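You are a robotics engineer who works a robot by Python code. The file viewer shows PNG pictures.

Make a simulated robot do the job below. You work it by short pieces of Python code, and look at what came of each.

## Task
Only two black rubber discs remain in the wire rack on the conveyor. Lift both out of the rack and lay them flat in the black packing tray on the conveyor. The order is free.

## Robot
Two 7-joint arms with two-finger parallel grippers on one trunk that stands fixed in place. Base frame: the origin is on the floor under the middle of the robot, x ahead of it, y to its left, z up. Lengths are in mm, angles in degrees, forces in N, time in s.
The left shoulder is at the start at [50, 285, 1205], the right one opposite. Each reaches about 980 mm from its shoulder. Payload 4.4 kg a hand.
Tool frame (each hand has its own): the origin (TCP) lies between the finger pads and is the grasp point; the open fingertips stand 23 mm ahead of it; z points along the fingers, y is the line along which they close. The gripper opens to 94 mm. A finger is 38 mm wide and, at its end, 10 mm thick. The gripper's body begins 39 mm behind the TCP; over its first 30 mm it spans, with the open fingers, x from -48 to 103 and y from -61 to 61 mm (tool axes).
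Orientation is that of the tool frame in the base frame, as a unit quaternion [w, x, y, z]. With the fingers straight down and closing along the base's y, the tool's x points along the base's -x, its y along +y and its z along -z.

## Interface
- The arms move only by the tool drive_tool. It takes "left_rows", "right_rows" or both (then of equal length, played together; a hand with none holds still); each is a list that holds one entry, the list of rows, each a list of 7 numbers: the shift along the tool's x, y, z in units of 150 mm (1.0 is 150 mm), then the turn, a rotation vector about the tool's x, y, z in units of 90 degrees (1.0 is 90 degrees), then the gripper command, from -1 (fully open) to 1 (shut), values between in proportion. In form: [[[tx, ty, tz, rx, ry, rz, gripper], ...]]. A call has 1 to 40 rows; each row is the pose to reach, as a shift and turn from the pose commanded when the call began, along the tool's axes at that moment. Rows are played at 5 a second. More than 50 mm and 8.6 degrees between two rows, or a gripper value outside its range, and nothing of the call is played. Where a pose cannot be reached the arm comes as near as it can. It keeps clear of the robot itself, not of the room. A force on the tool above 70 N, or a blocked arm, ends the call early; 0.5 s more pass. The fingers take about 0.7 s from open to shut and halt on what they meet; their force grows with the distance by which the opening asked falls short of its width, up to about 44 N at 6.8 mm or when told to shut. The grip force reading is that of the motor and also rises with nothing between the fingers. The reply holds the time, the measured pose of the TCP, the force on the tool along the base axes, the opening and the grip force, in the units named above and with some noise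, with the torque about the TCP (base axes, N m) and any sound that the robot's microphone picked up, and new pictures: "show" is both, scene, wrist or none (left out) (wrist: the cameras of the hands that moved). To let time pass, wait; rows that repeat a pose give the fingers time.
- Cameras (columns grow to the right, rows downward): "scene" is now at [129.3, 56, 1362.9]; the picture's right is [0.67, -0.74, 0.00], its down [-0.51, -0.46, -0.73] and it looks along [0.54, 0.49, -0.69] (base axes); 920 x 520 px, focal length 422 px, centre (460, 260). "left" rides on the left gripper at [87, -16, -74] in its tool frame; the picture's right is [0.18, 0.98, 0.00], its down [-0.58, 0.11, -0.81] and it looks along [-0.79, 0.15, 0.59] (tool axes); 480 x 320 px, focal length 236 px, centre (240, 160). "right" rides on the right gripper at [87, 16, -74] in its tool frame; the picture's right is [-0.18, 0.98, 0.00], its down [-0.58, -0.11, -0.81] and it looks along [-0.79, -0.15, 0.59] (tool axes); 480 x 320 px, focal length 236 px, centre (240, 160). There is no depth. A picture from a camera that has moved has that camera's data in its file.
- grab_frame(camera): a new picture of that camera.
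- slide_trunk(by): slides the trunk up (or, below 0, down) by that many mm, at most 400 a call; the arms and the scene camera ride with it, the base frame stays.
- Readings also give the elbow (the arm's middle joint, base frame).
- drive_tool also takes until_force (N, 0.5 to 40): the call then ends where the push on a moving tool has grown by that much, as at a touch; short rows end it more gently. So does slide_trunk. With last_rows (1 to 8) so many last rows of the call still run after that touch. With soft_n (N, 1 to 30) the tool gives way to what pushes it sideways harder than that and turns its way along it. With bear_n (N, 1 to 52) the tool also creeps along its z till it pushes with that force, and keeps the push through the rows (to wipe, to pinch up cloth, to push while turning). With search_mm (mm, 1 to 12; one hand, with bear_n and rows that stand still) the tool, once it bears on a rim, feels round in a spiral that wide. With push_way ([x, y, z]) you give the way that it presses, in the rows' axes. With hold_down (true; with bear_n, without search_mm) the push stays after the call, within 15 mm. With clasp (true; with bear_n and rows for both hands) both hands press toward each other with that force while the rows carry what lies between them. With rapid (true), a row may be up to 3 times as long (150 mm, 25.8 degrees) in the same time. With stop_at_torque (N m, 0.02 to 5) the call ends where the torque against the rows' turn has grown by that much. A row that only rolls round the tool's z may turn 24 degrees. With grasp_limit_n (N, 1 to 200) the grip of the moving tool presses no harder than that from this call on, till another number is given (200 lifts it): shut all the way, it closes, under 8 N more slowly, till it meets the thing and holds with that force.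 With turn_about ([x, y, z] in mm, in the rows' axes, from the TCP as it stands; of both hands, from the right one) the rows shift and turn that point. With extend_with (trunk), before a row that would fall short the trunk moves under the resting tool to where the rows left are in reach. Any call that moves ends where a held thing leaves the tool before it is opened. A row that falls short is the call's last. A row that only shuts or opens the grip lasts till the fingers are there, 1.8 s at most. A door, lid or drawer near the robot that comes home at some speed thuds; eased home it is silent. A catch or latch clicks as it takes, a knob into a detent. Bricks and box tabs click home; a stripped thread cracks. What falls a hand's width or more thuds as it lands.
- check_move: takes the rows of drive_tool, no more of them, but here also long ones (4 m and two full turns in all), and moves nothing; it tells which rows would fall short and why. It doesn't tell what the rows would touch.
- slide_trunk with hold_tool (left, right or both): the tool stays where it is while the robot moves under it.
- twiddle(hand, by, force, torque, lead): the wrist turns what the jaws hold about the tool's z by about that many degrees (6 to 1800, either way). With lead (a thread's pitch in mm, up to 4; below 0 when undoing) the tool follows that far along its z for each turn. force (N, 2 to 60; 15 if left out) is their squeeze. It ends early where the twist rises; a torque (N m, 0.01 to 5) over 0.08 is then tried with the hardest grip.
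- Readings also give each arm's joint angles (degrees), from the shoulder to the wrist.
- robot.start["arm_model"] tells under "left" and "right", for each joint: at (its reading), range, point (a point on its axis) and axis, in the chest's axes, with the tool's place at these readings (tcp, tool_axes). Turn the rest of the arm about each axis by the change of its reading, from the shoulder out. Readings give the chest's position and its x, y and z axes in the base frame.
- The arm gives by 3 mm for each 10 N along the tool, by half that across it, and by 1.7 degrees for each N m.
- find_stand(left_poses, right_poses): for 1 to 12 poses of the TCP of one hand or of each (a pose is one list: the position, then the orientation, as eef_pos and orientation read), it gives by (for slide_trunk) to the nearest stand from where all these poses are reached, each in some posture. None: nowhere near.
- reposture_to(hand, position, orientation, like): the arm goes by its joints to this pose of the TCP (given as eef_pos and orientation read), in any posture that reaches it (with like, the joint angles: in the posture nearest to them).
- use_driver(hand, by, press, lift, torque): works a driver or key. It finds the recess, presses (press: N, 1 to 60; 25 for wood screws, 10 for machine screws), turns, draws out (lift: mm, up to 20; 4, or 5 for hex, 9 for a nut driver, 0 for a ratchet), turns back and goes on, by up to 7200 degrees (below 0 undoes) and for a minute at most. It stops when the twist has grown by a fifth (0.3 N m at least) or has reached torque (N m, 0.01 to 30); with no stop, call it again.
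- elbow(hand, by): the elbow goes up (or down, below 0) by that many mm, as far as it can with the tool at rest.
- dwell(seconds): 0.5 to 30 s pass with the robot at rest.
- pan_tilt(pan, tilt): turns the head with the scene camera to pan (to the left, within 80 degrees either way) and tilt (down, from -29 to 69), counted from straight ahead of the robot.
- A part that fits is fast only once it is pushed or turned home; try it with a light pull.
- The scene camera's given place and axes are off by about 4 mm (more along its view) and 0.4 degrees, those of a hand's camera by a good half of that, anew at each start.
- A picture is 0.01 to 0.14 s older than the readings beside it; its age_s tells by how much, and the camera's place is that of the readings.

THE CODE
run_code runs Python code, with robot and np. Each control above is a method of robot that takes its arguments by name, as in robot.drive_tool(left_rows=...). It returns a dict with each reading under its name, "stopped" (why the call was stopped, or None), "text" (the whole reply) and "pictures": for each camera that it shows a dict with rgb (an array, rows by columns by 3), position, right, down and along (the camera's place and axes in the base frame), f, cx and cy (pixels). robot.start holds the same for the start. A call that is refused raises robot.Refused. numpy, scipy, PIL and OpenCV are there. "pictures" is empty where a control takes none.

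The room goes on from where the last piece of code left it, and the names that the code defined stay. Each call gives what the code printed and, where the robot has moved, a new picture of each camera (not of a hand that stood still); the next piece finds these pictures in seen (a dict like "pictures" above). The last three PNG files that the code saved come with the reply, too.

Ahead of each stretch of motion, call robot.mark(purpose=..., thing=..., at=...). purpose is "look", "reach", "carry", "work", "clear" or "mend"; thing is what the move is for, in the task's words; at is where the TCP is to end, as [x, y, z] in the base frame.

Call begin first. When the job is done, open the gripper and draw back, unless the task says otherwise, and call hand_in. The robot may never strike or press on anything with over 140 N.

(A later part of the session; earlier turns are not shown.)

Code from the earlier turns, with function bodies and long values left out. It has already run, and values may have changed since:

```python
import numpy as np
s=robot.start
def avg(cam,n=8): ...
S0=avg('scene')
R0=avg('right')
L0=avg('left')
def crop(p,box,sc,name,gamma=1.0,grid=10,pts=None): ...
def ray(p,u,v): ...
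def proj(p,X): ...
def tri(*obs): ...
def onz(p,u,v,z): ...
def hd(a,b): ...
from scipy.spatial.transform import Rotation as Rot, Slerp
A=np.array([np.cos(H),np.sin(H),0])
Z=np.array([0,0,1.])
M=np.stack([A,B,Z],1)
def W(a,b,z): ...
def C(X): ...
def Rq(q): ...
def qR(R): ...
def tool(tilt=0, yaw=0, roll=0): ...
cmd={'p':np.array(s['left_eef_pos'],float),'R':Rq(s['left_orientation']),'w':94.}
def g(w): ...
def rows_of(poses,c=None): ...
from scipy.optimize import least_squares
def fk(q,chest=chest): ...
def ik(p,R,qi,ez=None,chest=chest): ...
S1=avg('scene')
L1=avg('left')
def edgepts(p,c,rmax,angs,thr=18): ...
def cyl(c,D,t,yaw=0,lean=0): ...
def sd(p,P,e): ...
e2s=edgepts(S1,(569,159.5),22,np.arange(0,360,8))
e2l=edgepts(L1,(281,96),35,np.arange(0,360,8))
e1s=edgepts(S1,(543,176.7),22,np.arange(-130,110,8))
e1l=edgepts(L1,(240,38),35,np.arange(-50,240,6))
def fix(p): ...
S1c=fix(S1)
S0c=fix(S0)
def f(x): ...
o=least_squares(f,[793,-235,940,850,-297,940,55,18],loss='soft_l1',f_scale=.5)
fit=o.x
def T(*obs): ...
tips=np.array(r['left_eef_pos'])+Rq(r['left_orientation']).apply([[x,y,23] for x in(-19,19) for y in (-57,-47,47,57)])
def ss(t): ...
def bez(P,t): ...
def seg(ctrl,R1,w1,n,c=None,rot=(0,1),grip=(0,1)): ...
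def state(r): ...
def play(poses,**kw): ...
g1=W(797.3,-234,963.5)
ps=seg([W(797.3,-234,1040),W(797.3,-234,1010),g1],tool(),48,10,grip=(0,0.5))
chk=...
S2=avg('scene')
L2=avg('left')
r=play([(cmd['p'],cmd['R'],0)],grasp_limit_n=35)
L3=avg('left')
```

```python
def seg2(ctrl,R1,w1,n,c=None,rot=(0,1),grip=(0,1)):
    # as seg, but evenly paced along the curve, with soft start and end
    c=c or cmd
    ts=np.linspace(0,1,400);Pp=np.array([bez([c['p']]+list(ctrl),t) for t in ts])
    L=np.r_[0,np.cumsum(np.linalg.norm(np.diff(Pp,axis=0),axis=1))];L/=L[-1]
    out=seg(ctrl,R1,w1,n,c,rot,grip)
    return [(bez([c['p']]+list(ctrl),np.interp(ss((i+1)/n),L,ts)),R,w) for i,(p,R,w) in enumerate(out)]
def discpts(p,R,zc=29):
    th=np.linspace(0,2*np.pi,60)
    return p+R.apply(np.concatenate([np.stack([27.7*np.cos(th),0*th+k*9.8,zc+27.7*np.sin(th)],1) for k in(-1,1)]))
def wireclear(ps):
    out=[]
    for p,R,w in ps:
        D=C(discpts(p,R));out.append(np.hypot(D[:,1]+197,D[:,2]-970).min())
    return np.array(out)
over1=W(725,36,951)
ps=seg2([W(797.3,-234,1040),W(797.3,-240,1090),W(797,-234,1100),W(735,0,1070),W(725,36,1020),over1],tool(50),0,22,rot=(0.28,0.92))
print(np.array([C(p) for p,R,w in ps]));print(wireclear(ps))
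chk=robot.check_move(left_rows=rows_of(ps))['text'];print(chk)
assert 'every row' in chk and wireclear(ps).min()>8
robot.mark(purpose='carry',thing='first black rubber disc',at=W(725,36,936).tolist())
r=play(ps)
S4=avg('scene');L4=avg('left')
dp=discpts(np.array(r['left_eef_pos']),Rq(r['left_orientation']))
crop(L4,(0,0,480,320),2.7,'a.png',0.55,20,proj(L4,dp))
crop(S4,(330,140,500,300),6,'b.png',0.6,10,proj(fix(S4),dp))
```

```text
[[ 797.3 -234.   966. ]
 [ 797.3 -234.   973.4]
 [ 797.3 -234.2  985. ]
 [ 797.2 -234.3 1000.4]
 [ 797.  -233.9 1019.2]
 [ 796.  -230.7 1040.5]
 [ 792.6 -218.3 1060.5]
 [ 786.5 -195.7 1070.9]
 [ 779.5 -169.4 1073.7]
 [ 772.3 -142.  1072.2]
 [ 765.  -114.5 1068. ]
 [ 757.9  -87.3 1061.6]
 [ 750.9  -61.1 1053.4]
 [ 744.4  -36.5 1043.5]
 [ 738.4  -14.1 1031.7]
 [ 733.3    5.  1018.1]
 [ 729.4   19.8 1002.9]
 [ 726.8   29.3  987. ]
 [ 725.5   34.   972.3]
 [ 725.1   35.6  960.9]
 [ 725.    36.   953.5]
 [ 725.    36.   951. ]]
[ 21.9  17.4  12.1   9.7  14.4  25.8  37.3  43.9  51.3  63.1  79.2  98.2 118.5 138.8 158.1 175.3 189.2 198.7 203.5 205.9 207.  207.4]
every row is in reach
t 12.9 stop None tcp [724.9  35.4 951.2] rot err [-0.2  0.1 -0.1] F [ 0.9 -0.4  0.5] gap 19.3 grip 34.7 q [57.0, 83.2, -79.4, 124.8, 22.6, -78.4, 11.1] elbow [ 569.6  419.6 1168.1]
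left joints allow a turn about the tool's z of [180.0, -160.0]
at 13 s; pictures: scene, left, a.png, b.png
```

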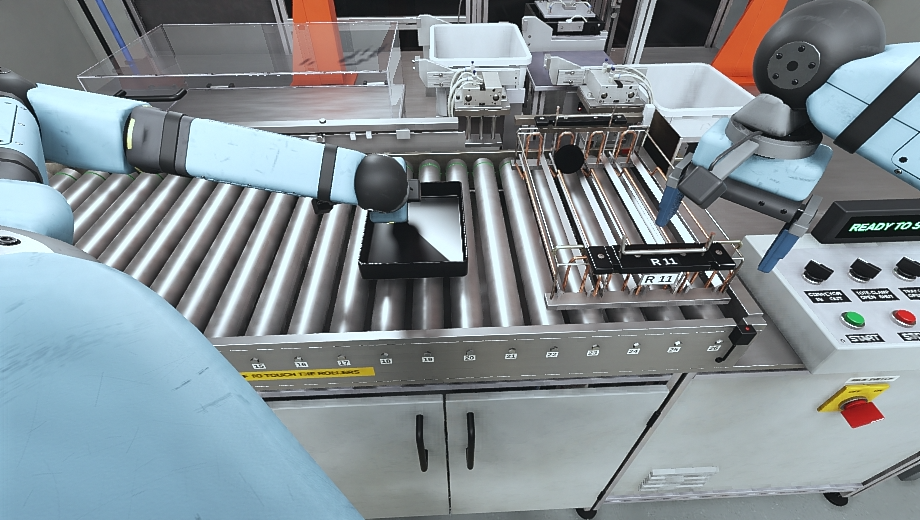

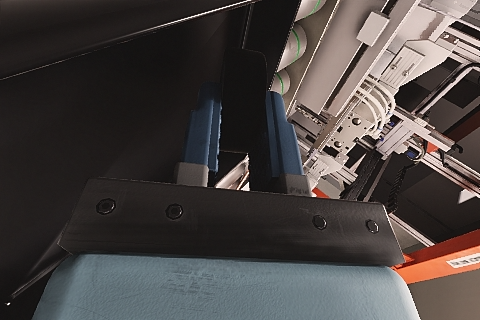

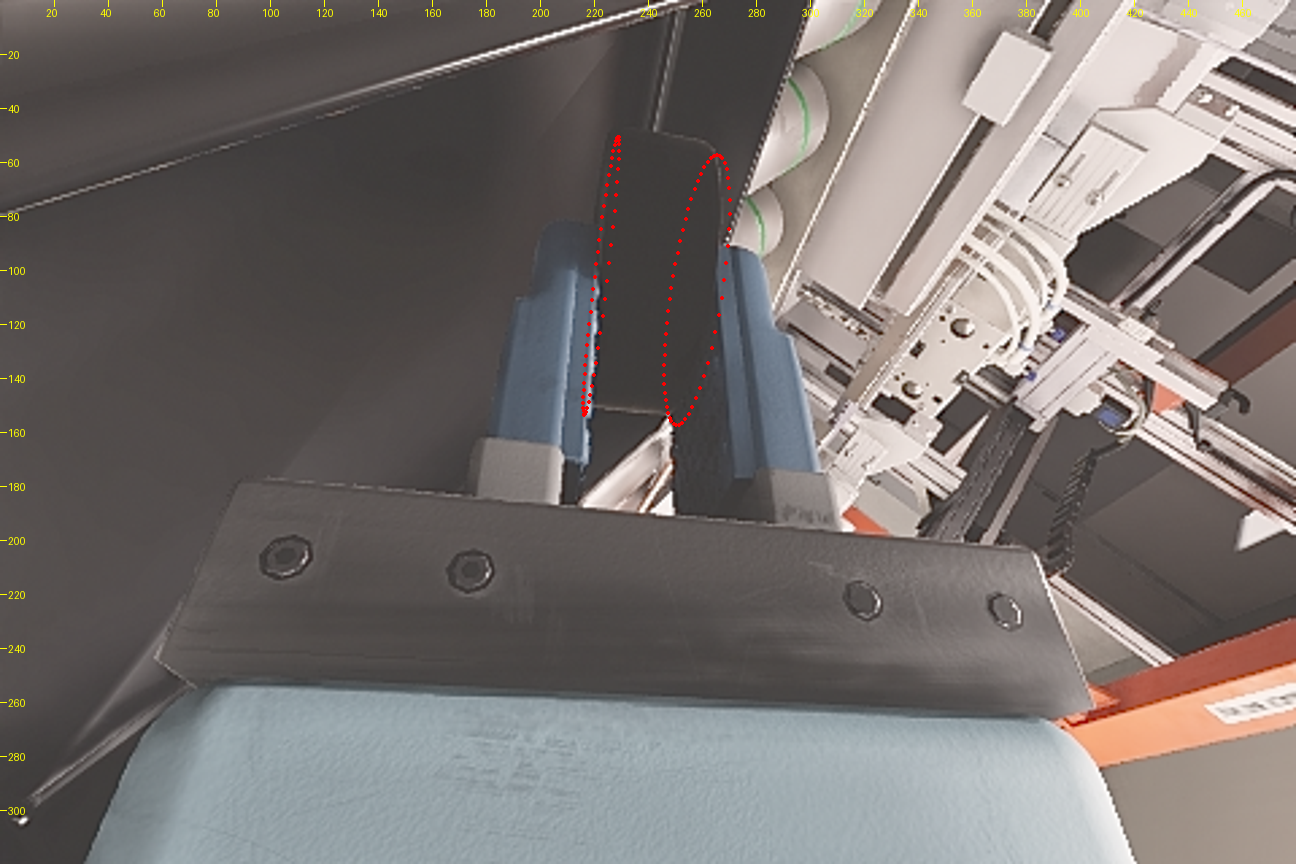

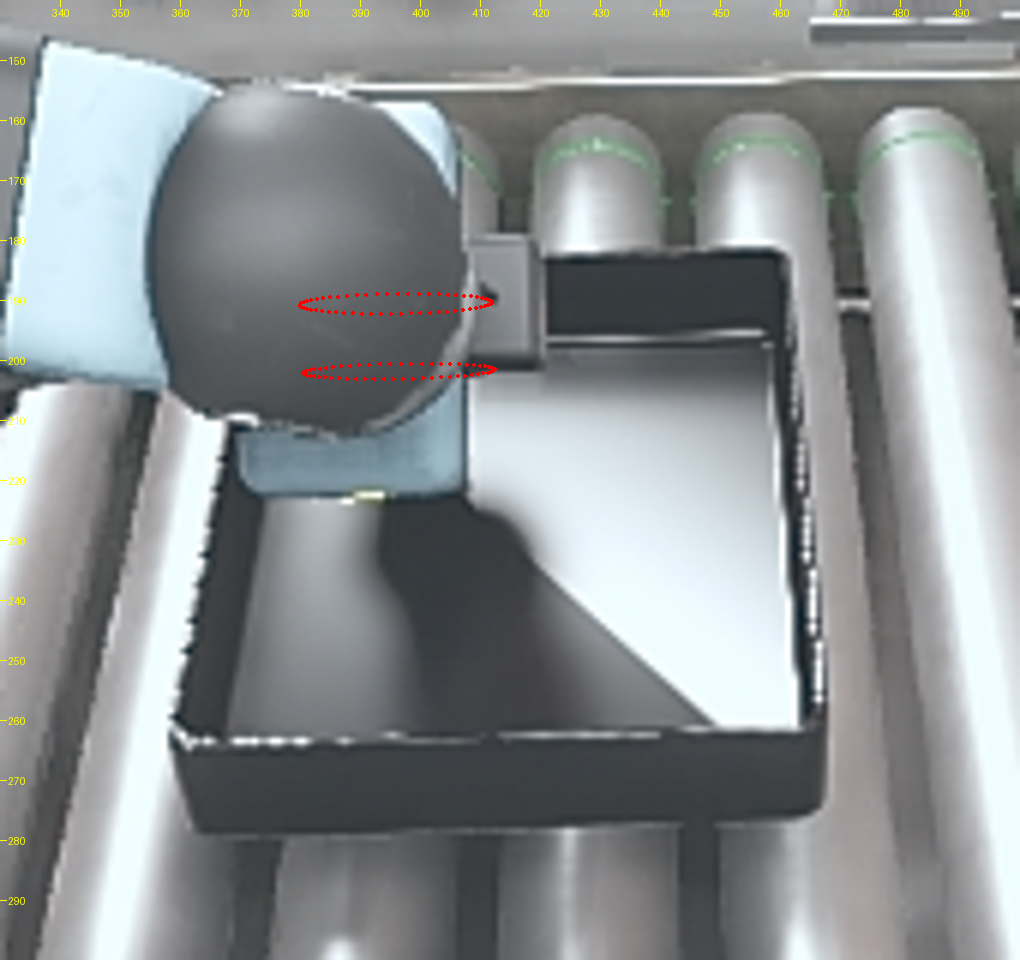

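```python
print('near right rim corner',T((S0c,340+767/6,160+612/6),(L4,8,304)))
dz=[4,8,10.5,12,13.5,15,16.5,18,19.5,21,22.5,24]
r=play([(cmd['p']-Z*d,cmd['R'],0) for d in dz],until_force=3)
print(r['text'])
L5=avg('left')
crop(L5,(120,0,360,220),4.5,'a.png',0.5,20)
```

```text
near right rim corner (array([601.6, -78.3, 897.4]), array([8.7, 8.7]))
t 15.4 stop stopped in row 10 (left hand): the force on the tool changed by as much as was asked; the commanded pose now lies on the row's line, as far along as the tool got tcp [724.9  36.1 934.2] rot err [0. 0. 0.] F [0.2 0.4 1.4] gap 19.3 grip 34.9 q [55.4, 82.4, -80.1, 123.9, 20.7, -77.6, 12.7] elbow [ 572.9  416.9 1165.5]
left joints allow a turn about the tool's z of [180.0, -160.0]
stopped in row 10 (left hand) the force on the tool changed by as much as was asked; the commanded pose now lies on the row's line, as far along as the tool got
time_s: 15.4
left_eef_pos: [488.9, 536.4, 934.2]
left_orientation: [0.164, 0.35, 0.836, 0.389]
left_wrist_force: [-0.1, 0.4, 1.4]
left_moment: [0.01, -0.02, 0.0]
left_finger_gap: 19.3
left_grip_force: 34.9
left_joint angles: [55.4, 82.4, -80.1, 123.9, 20.7, -77.6, 12.7]
left_elbow: [112.7, 699.5, 1165.5]
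right_eef_pos: [562.8, 86.9, 1090.7]
right_orientation: [0.0, 0.0, 1.0, 0.0]
right_wrist_force: [0.3, 0.0, 0.1]
right_moment: [-0.01, 0.0, -0.01]
right_finger_gap: 94.1
right_grip_force: 0.0
right_joint angles: [85.1, 3.9, -77.2, 84.3, -96.2, 101.9, -100.8]
right_elbow: [471.5, -294.3, 1174.0]
left joints allow a turn about the tool's z of: [180.0, -160.0]
trunk travel left (down, up): [-283.0, 280.0]
chest position: [0.3, 0.6, 1203.9]
chest axes: [[1.0, 0.0, 0.0001], [0.0, 1.0, 0.0001], [-0.0001, -0.0001, 1.0]]
head pan, tilt: [42.1, 43.5]
stopped in row 10 (left hand): the force on the tool changed by as much as was asked; the commanded pose now lies on the row's line, as far along as the tool got
at 15 s; pictures: scene, left, a.png
```

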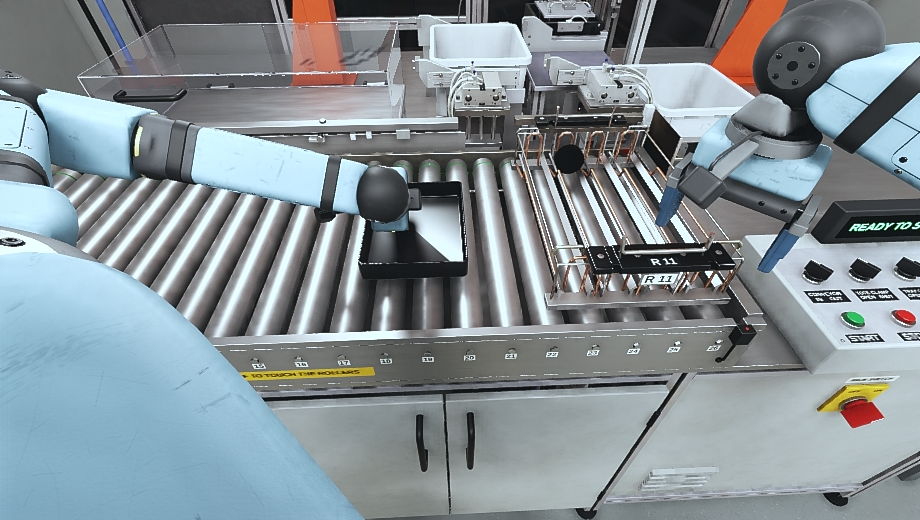

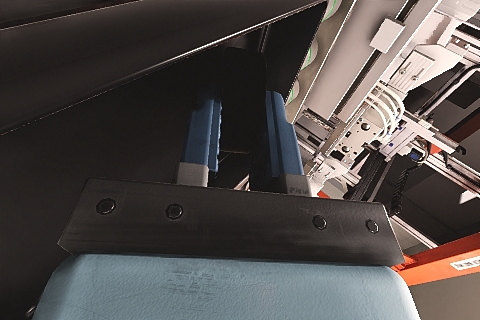

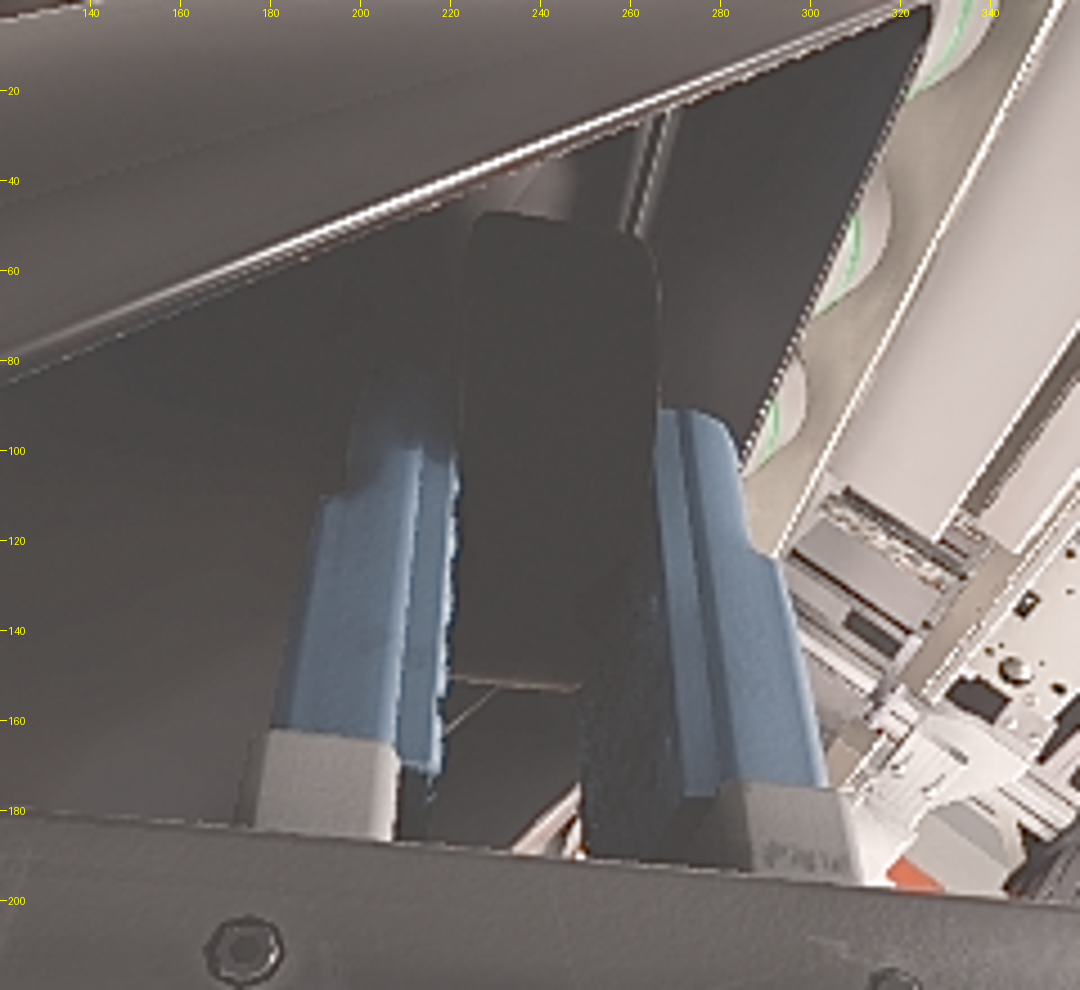

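```python
cmd['R']=tool(50)
p0=cmd['p'].copy();pe=p0-A*34-Z*2.5
robot.mark(purpose='clear',thing='first black rubber disc',at=pe.tolist())
ps=[(p0,cmd['R'],33)]*2+[(p0-A*34*ss(i/8)-Z*2.5*ss(i/4),cmd['R'],33) for i in range(1,9)]
r=play(ps)
print(r['text'][:200])
L6=avg('left');S6=avg('scene')
crop(L6,(120,0,400,220),4.5,'a.png',0.45,20)
crop(S6,(330,140,500,300),6,'b.png',0.6,10)
```

```text
t 17.9 stop None tcp [691.8  36.3 931.5] rot err [ 0.   0.  -0.2] F [0.4 0.9 0.1] gap 33.5 grip 0.1 q [53.8, 82.5, -80.6, 128.4, 18.7, -81.3, 15.7] elbow [ 571.   418.5 1165.7]
left joints allow a turn about the tool's z of [190.0, -160.0]
time_s: 17.9
left_eef_pos: [465.3, 513.2, 931.5]
left_orientation: [0.163, 0.35, 0.836, 0.39]
left_wrist_force: [-0.3, 0.9, 0.1]
left_moment: [0.04, -0.05, 0.01]
left_finger_gap: 33.5
left_grip_force:
at 18 s; pictures: scene, left, a.png, b.png
```

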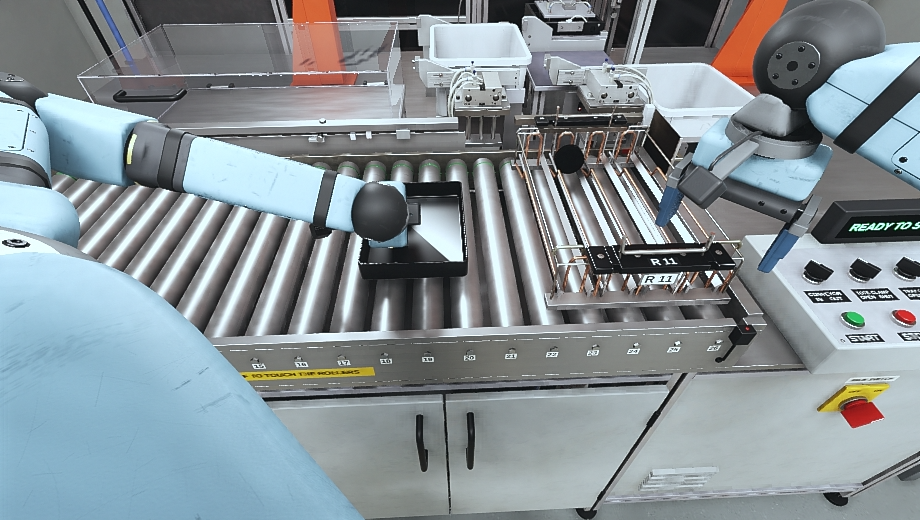

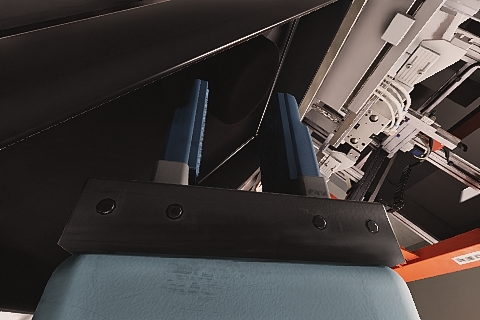

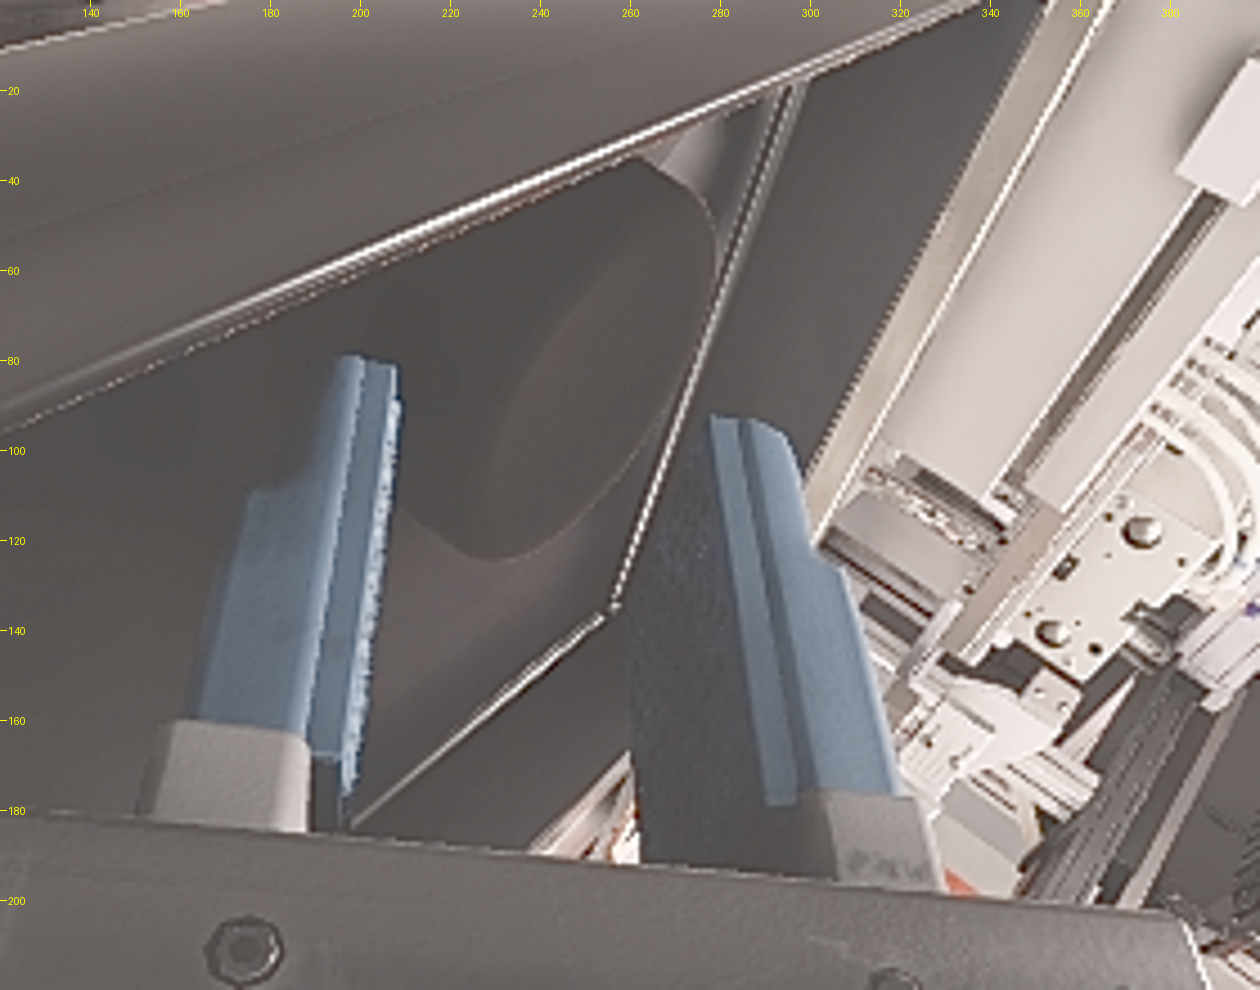

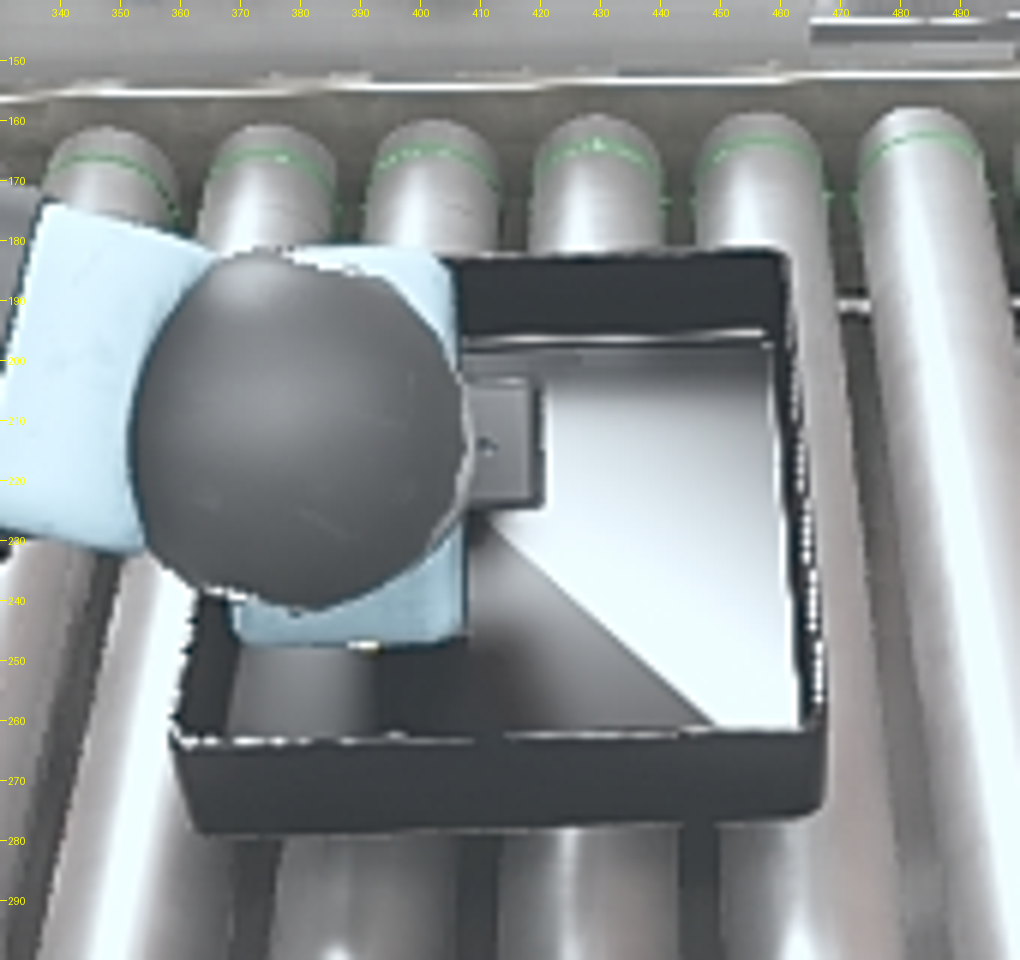

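```python
def flat(a,b,z0=890.5):
    th=np.linspace(0,2*np.pi,60)
    return np.concatenate([np.stack([a+27.5*np.cos(th),b+27.5*np.sin(th),0*th+z0+k],1) for k in(0,19.4)])@M.T
crop(L6,(120,0,400,220),4.5,'a.png',0.45,20,proj(L6,flat(733,36)))
P1=np.array([719.6,402.4,1077.0]);Q1=Rq([0.0,0.385,0.923,-0.003])
def intool(X): return Q1.inv().apply(X-P1)
for uv in [(88,177),(381,202)]:
    print('rail bottom',intool(onz(L1,*uv,P1[2]+39)))
print('rail bottom tri',intool(tri((L1,88,177),(S1c,540.5,88))[0]))
print('rail top tri',intool(tri((L1,58,243),(S1c,542,76))[0]))
def ontool(p,u,v,ax,val):
    o,d=ray(p,u,v);o=intool(o);d=Q1.inv().apply(d);return o+d*(val-o[ax])/d[ax]
for uv in [(88,177),(381,202),(58,243),(403,263),(32,318),(50,280),(421,318),(402,280)]:
    print(uv,ontool(L1,*uv,0,26),ontool(L1,*uv,0,22))
for uv in [(542,76),(576.5,75.5),(540.5,88),(574,87.5),(560,73),(560,47)]:
    print(uv,ontool(S1c,*uv,1,-50))
for uv in [(586,74.5),(589,51),(583,44)]:
    print('box',uv,ontool(S1c,*uv,0,-48))
def ona(p,u,v,a):
    o,d=ray(p,u,v);return C(o+d*(a-o@A)/(d@A))
print('bar',ona(S0c,560,116.5,904.5),ona(S0c,611,115.5,904.5),ona(S0c,615.5,106,904.5))
print('near bar',T((S0c,624,252.5),(R0,368,14)),T((S0c,705,250),(R0,263,117)))
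crop(L2,(340,150,480,320),6,'b.png',0.6,10)
crop(L1,(260,70,420,210),7,'c.png',0.6,10,proj(L1,np.array([W(904.5,b,998) for b in np.arange(-271,-386,-5)])))
```

```text
rail bottom [ 22.  -49.7 -38.8]
rail bottom [ 23.8  45.8 -39.3]
rail bottom tri [ 26.  -47.7 -41.2]
rail top tri [ 25.9 -47.9 -58.9]
(88, 177) [ 26.  -47.7 -41. ] [ 22.  -49.7 -38.8]
(381, 202) [ 26.   43.6 -40.6] [ 22.   47.5 -38.3]
(58, 243) [ 26.  -47.8 -59.1] [ 22.  -49.8 -58. ]
(403, 263) [ 26.   43.  -59.9] [ 22.   46.8 -58.9]
(32, 318) [ 26.  -46.4 -73.6] [ 22.  -48.4 -73.4]
(50, 280) [ 26.  -46.2 -66.8] [ 22.  -48.1 -66.2]
(421, 318) [ 26.   42.  -73.1] [ 22.   45.7 -72.9]
(402, 280) [ 26.   40.5 -64.4] [ 22.   44.2 -63.7]
(542, 76) [ 26.5 -50.  -59.3]
(576.5, 75.5) [-23.6 -50.  -59.1]
(540.5, 88) [ 26.5 -50.  -42.2]
(574, 87.5) [-23.  -50.  -41.9]
(560, 73) [  1.  -50.  -63.1]
(560, 47) [  6.5 -50.  -97.9]
box (586, 74.5) [-48.  -17.6 -48.5]
box (589, 51) [-48.  -10.7 -79.8]
box (583, 44) [-48.   23.8 -79.4]
bar [ 904.5 -277.7  999.5] [ 904.5 -378.   999.3] [ 904.5 -382.1 1018.3]
near bar (array([ 511.4, -271.3, 1005.1]), array([2., 2.])) (array([ 522.4, -385.3,  992.4]), array([1.3, 1.3]))
at 18 s; pictures: a.png, b.png, c.png
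```

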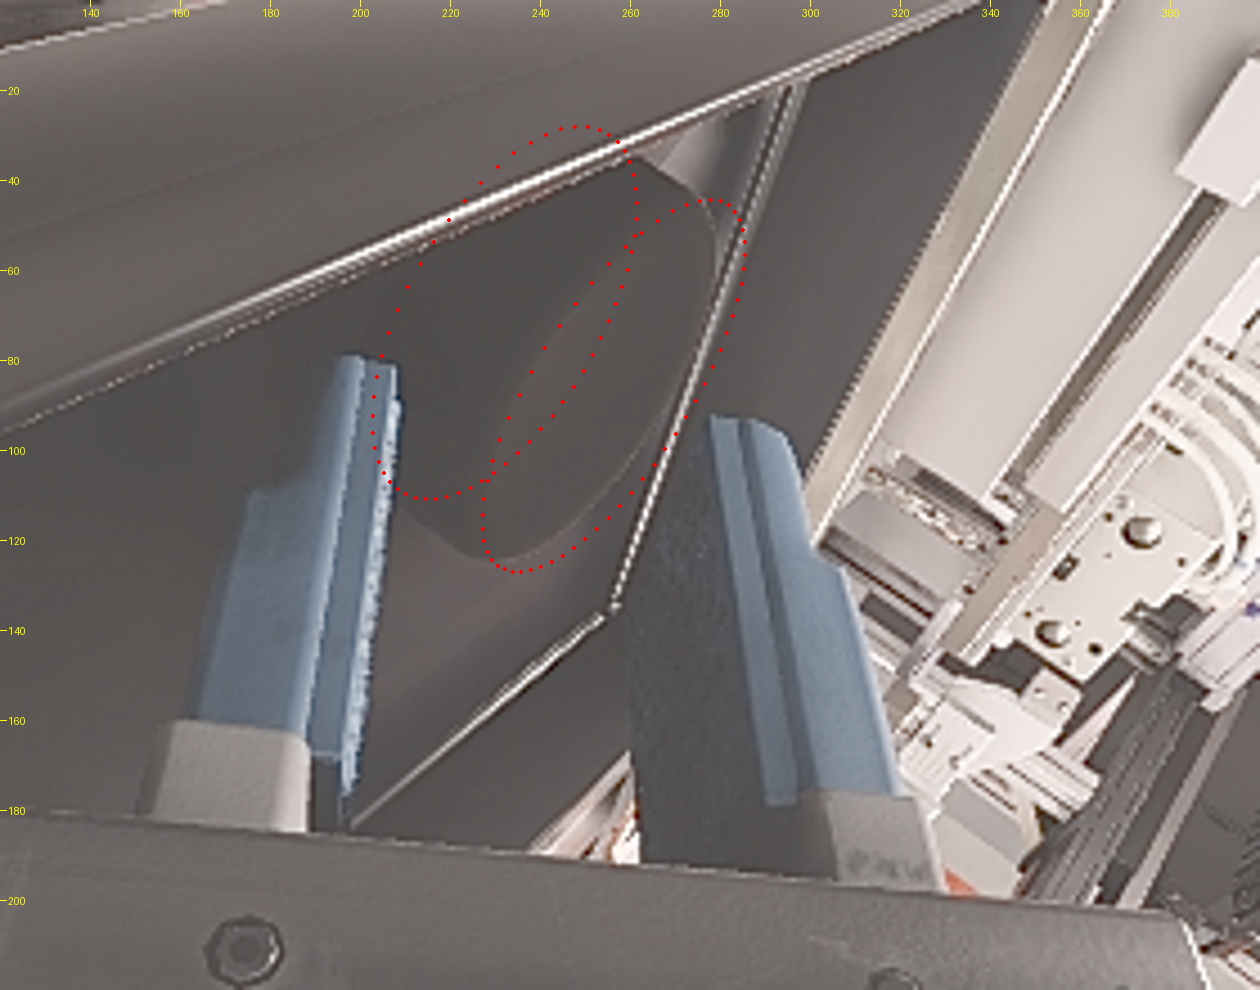

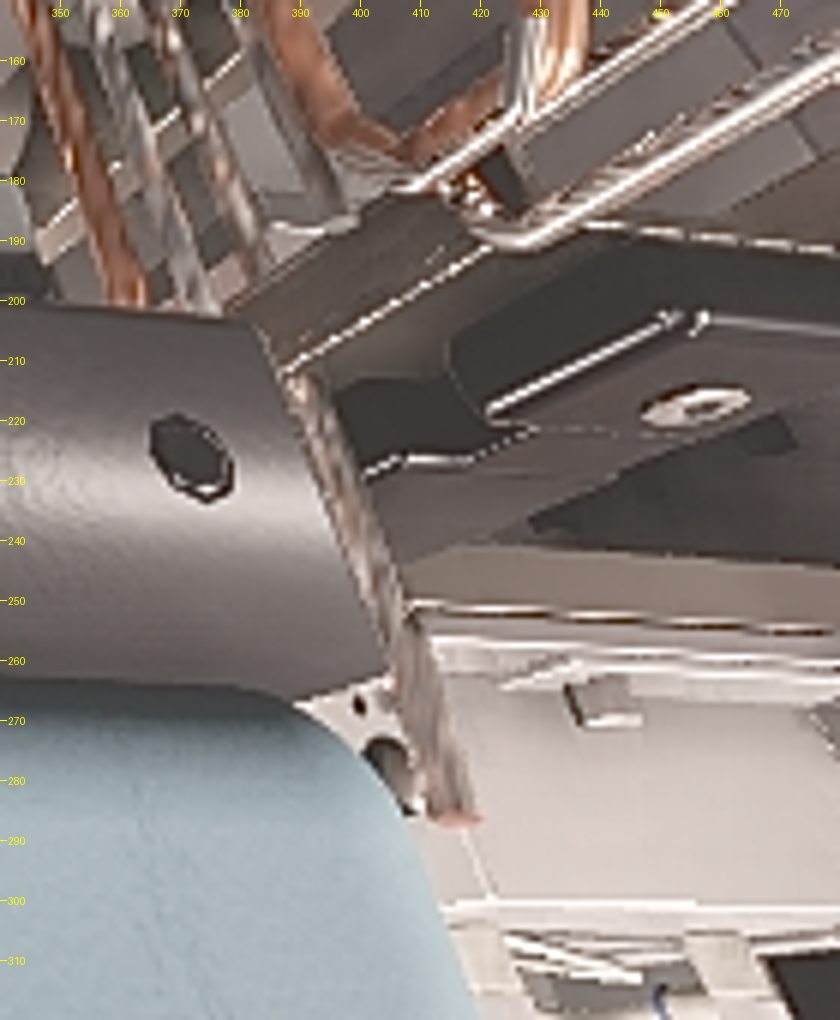

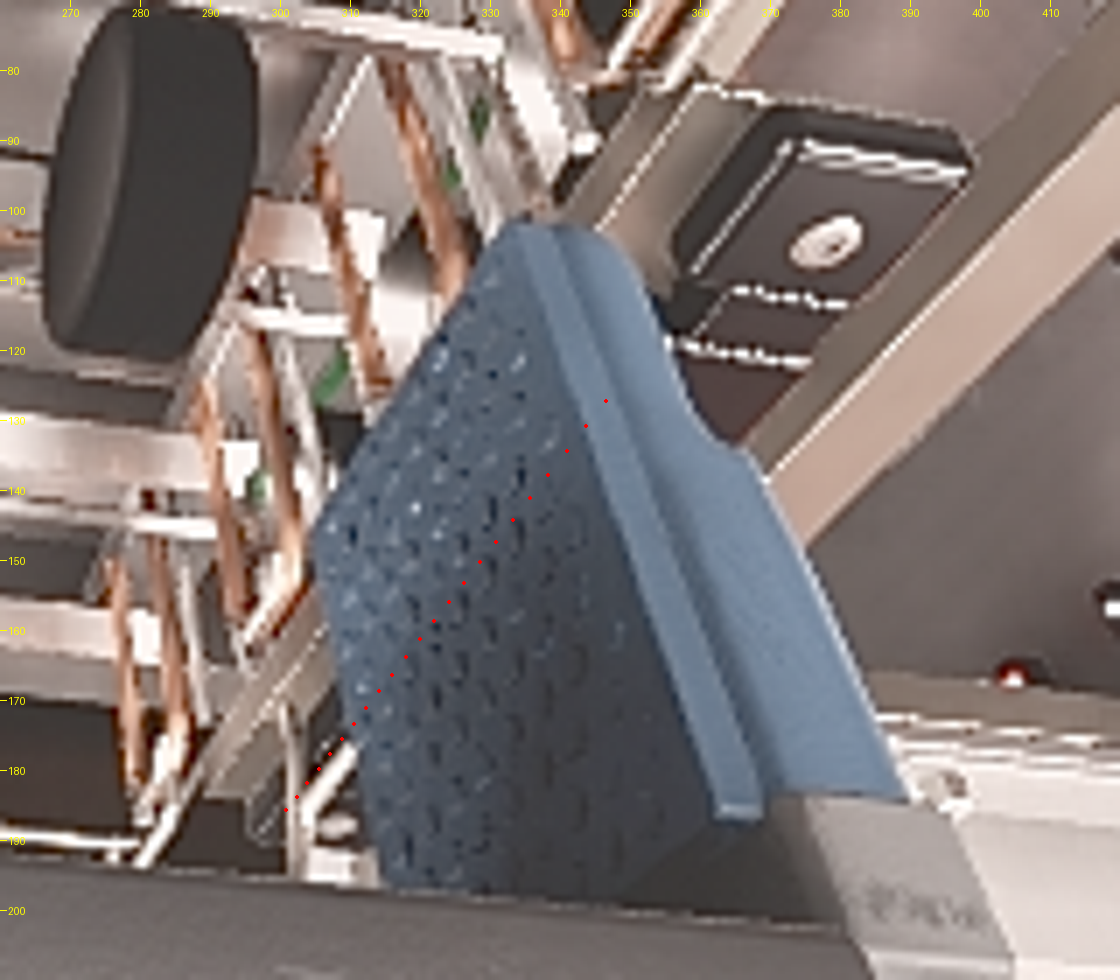

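```python
g2=W(851,-297,963.5);pre2=g2+Z*45
p0=cmd['p']
ps=seg2([p0+Z*70-A*8,W(700,20,1060),W(800,-200,1075),W(845,-297,1075),pre2+Z*40,pre2],tool(8),46,19,rot=(0.15,0.85),grip=(0.3,0.6))
print(np.array([C(p) for p,R,w in ps]))
chk=robot.check_move(left_rows=rows_of(ps+[(g2,tool(8),40),(g2+Z*90-A*12,tool(8),40),(W(740,-80,1050),tool(40),40),(W(725,-36,990),tool(50),40),(W(725,-36,932),tool(50),40),(W(691,-36,932),tool(50),40)]))['text'];print(chk)
assert 'every row' in chk
robot.mark(purpose='reach',thing='second black rubber disc',at=g2.tolist())
r=play(ps)
S7=avg('scene');L7=avg('left')
crop(L7,(120,0,480,260),3.6,'a.png',0.7,20,np.concatenate([proj(L7,cyl(fit[3:6],*fit[6:])),proj(L7,np.array([W(904,-271.5,z) for z in range(975,1020,4)]))]))
crop(S7,(340,60,660,300),4,'b.png',0.7,20)
```

```text
[[ 690.5   36.1  935.4]
 [ 689.7   35.7  945.9]
 [ 689.8   33.3  962.4]
 [ 692.9   25.6  982.6]
 [ 700.2    9.9 1002.4]
 [ 711.   -12.5 1018.9]
 [ 724.1  -39.6 1032.1]
 [ 738.6  -69.6 1042.4]
 [ 753.8 -101.3 1050.3]
 [ 769.4 -133.8 1056.1]
 [ 784.9 -166.1 1059.8]
 [ 800.  -197.5 1061.5]
 [ 814.3 -227.1 1061.1]
 [ 827.4 -253.8 1057.9]
 [ 838.9 -276.5 1051. ]
 [ 847.3 -291.8 1038.2]
 [ 850.5 -296.5 1022.8]
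 [ 851.  -297.  1012.2]
 [ 851.  -297.  1008.5]]
every row is in reach
t 21.9 stop None tcp [ 851.6 -297.4 1008.2] rot err [-0.1 -0.   0. ] F [-0.1  0.2  0.6] gap 45.4 grip 0.1 q [77.9, 30.6, -67.7, 52.3, 64.7, -92.4, -27.0] elbow [ 633.1   51.1 1131.7]
left joints allow a turn about the tool's z of [140.0, -210.0]
at 22 s; pictures: scene, left, a.png, b.png
```

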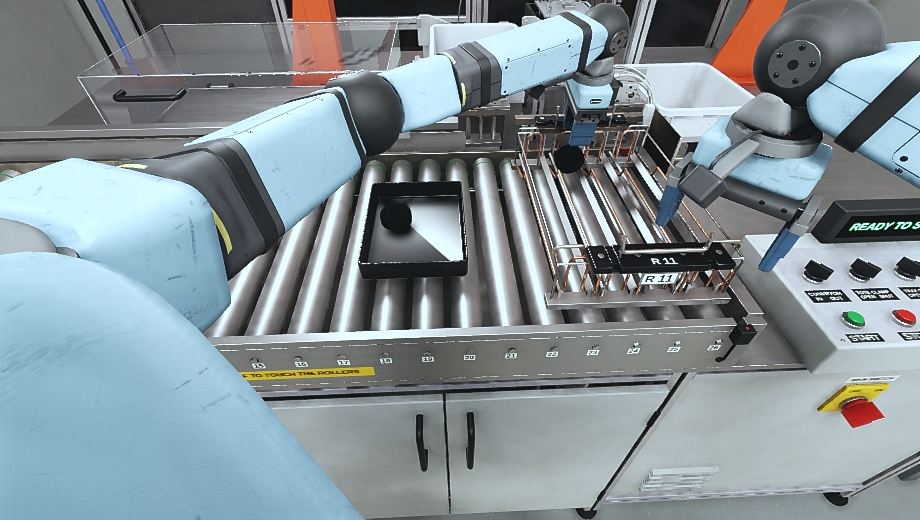

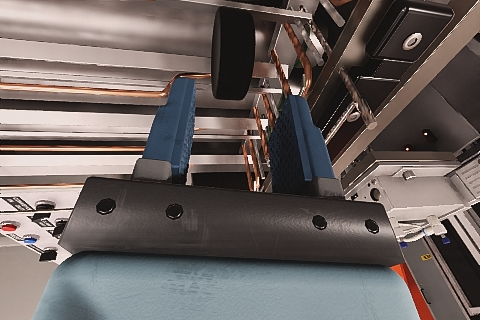

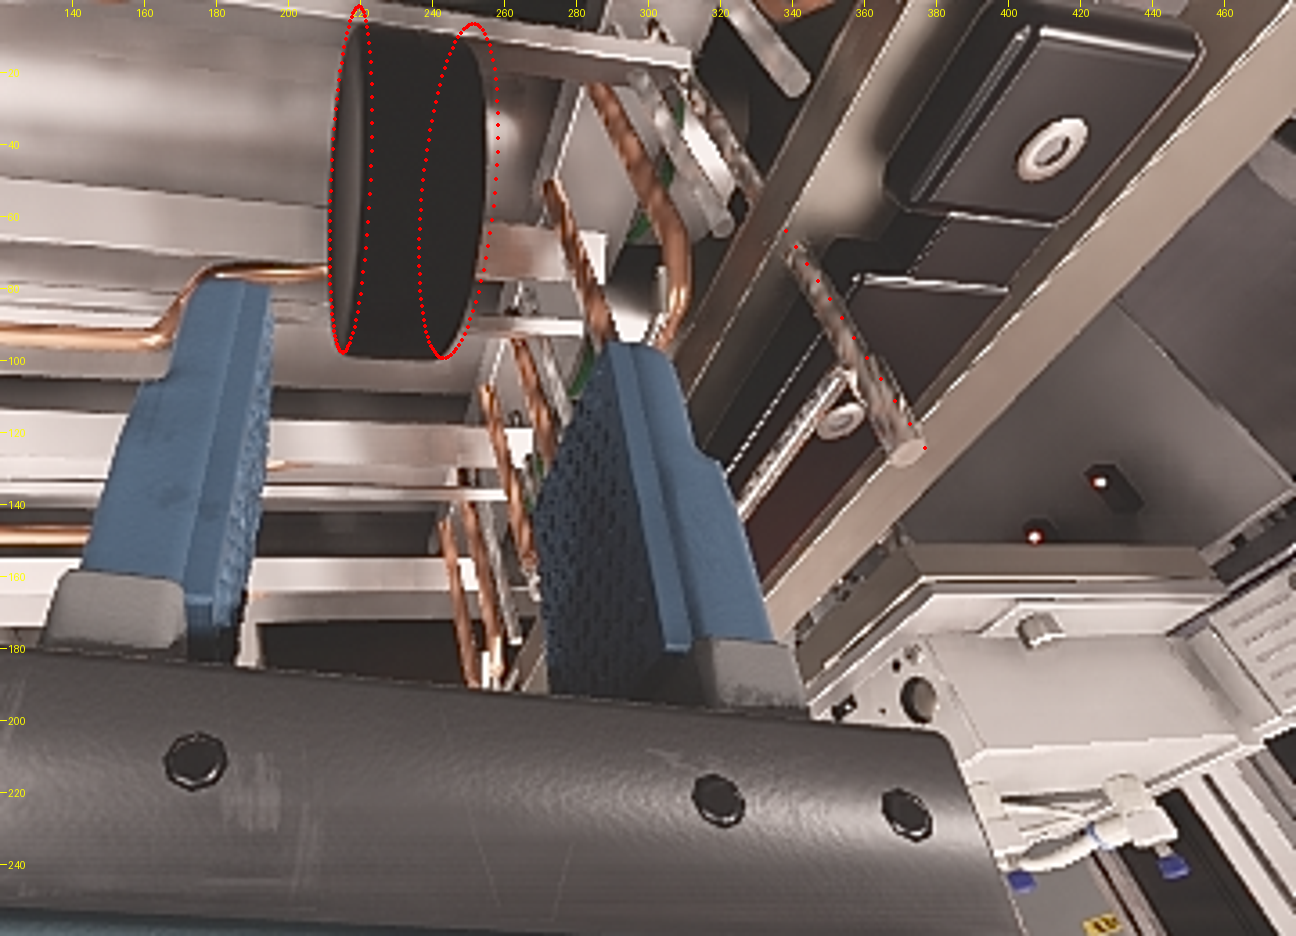

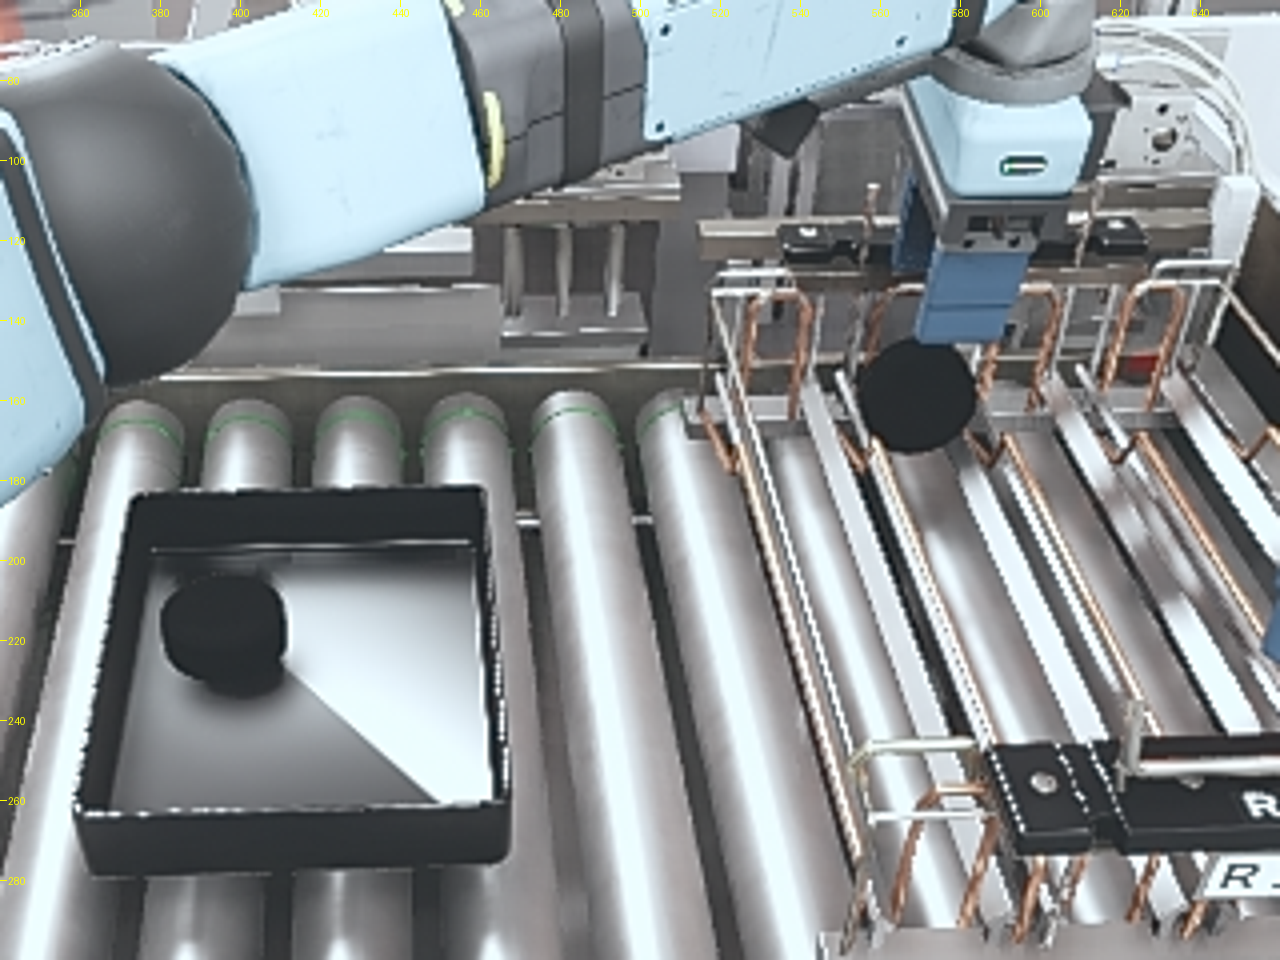

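```python
g2=W(850.5,-296.5,963.5)
r=play(seg([g2],tool(8),46,6))
assert not r['stopped'] and np.linalg.norm(r['left_wrist_force'])<4
L8=avg('left',4)
r=play([(cmd['p'],cmd['R'],0)],grasp_limit_n=35)
L9=avg('left');S9=avg('scene')
dp=discpts(np.array(r['left_eef_pos']),Rq(r['left_orientation']))
crop(L8,(120,0,480,280),3.2,'a.png',0.7,20)
crop(L9,(120,0,480,280),3.2,'b.png',0.7,20,proj(L9,dp))
```

```text
t 23.4 stop None tcp [ 850.6 -296.2  963.6] rot err [-0.1 -0.   0. ] F [0.1 0.9 0.3] gap 45.4 grip 0.1 q [74.6, 30.2, -67.7, 51.5, 63.5, -89.0, -27.0] elbow [ 628.2   52.2 1113.8]
left joints allow a turn about the tool's z of [140.0, -210.0]
t 24.8 stop None tcp [ 850.3 -296.3  963.7] rot err [ 0.1 -0.   0. ] F [0.1 0.2 0.5] gap 19.6 grip 35.1 q [74.6, 30.2, -67.7, 51.6, 63.5, -89.0, -27.0] elbow [ 628.2   52.2 1113.8]
left_mean force [-0.06, -0.14, 0.62]
right_mean force [0.0, 0.05, -0.02]
left joints allow a turn about the tool's z of [140.0, -210.0]
at 25 s; pictures: scene, left, a.png, b.png
```

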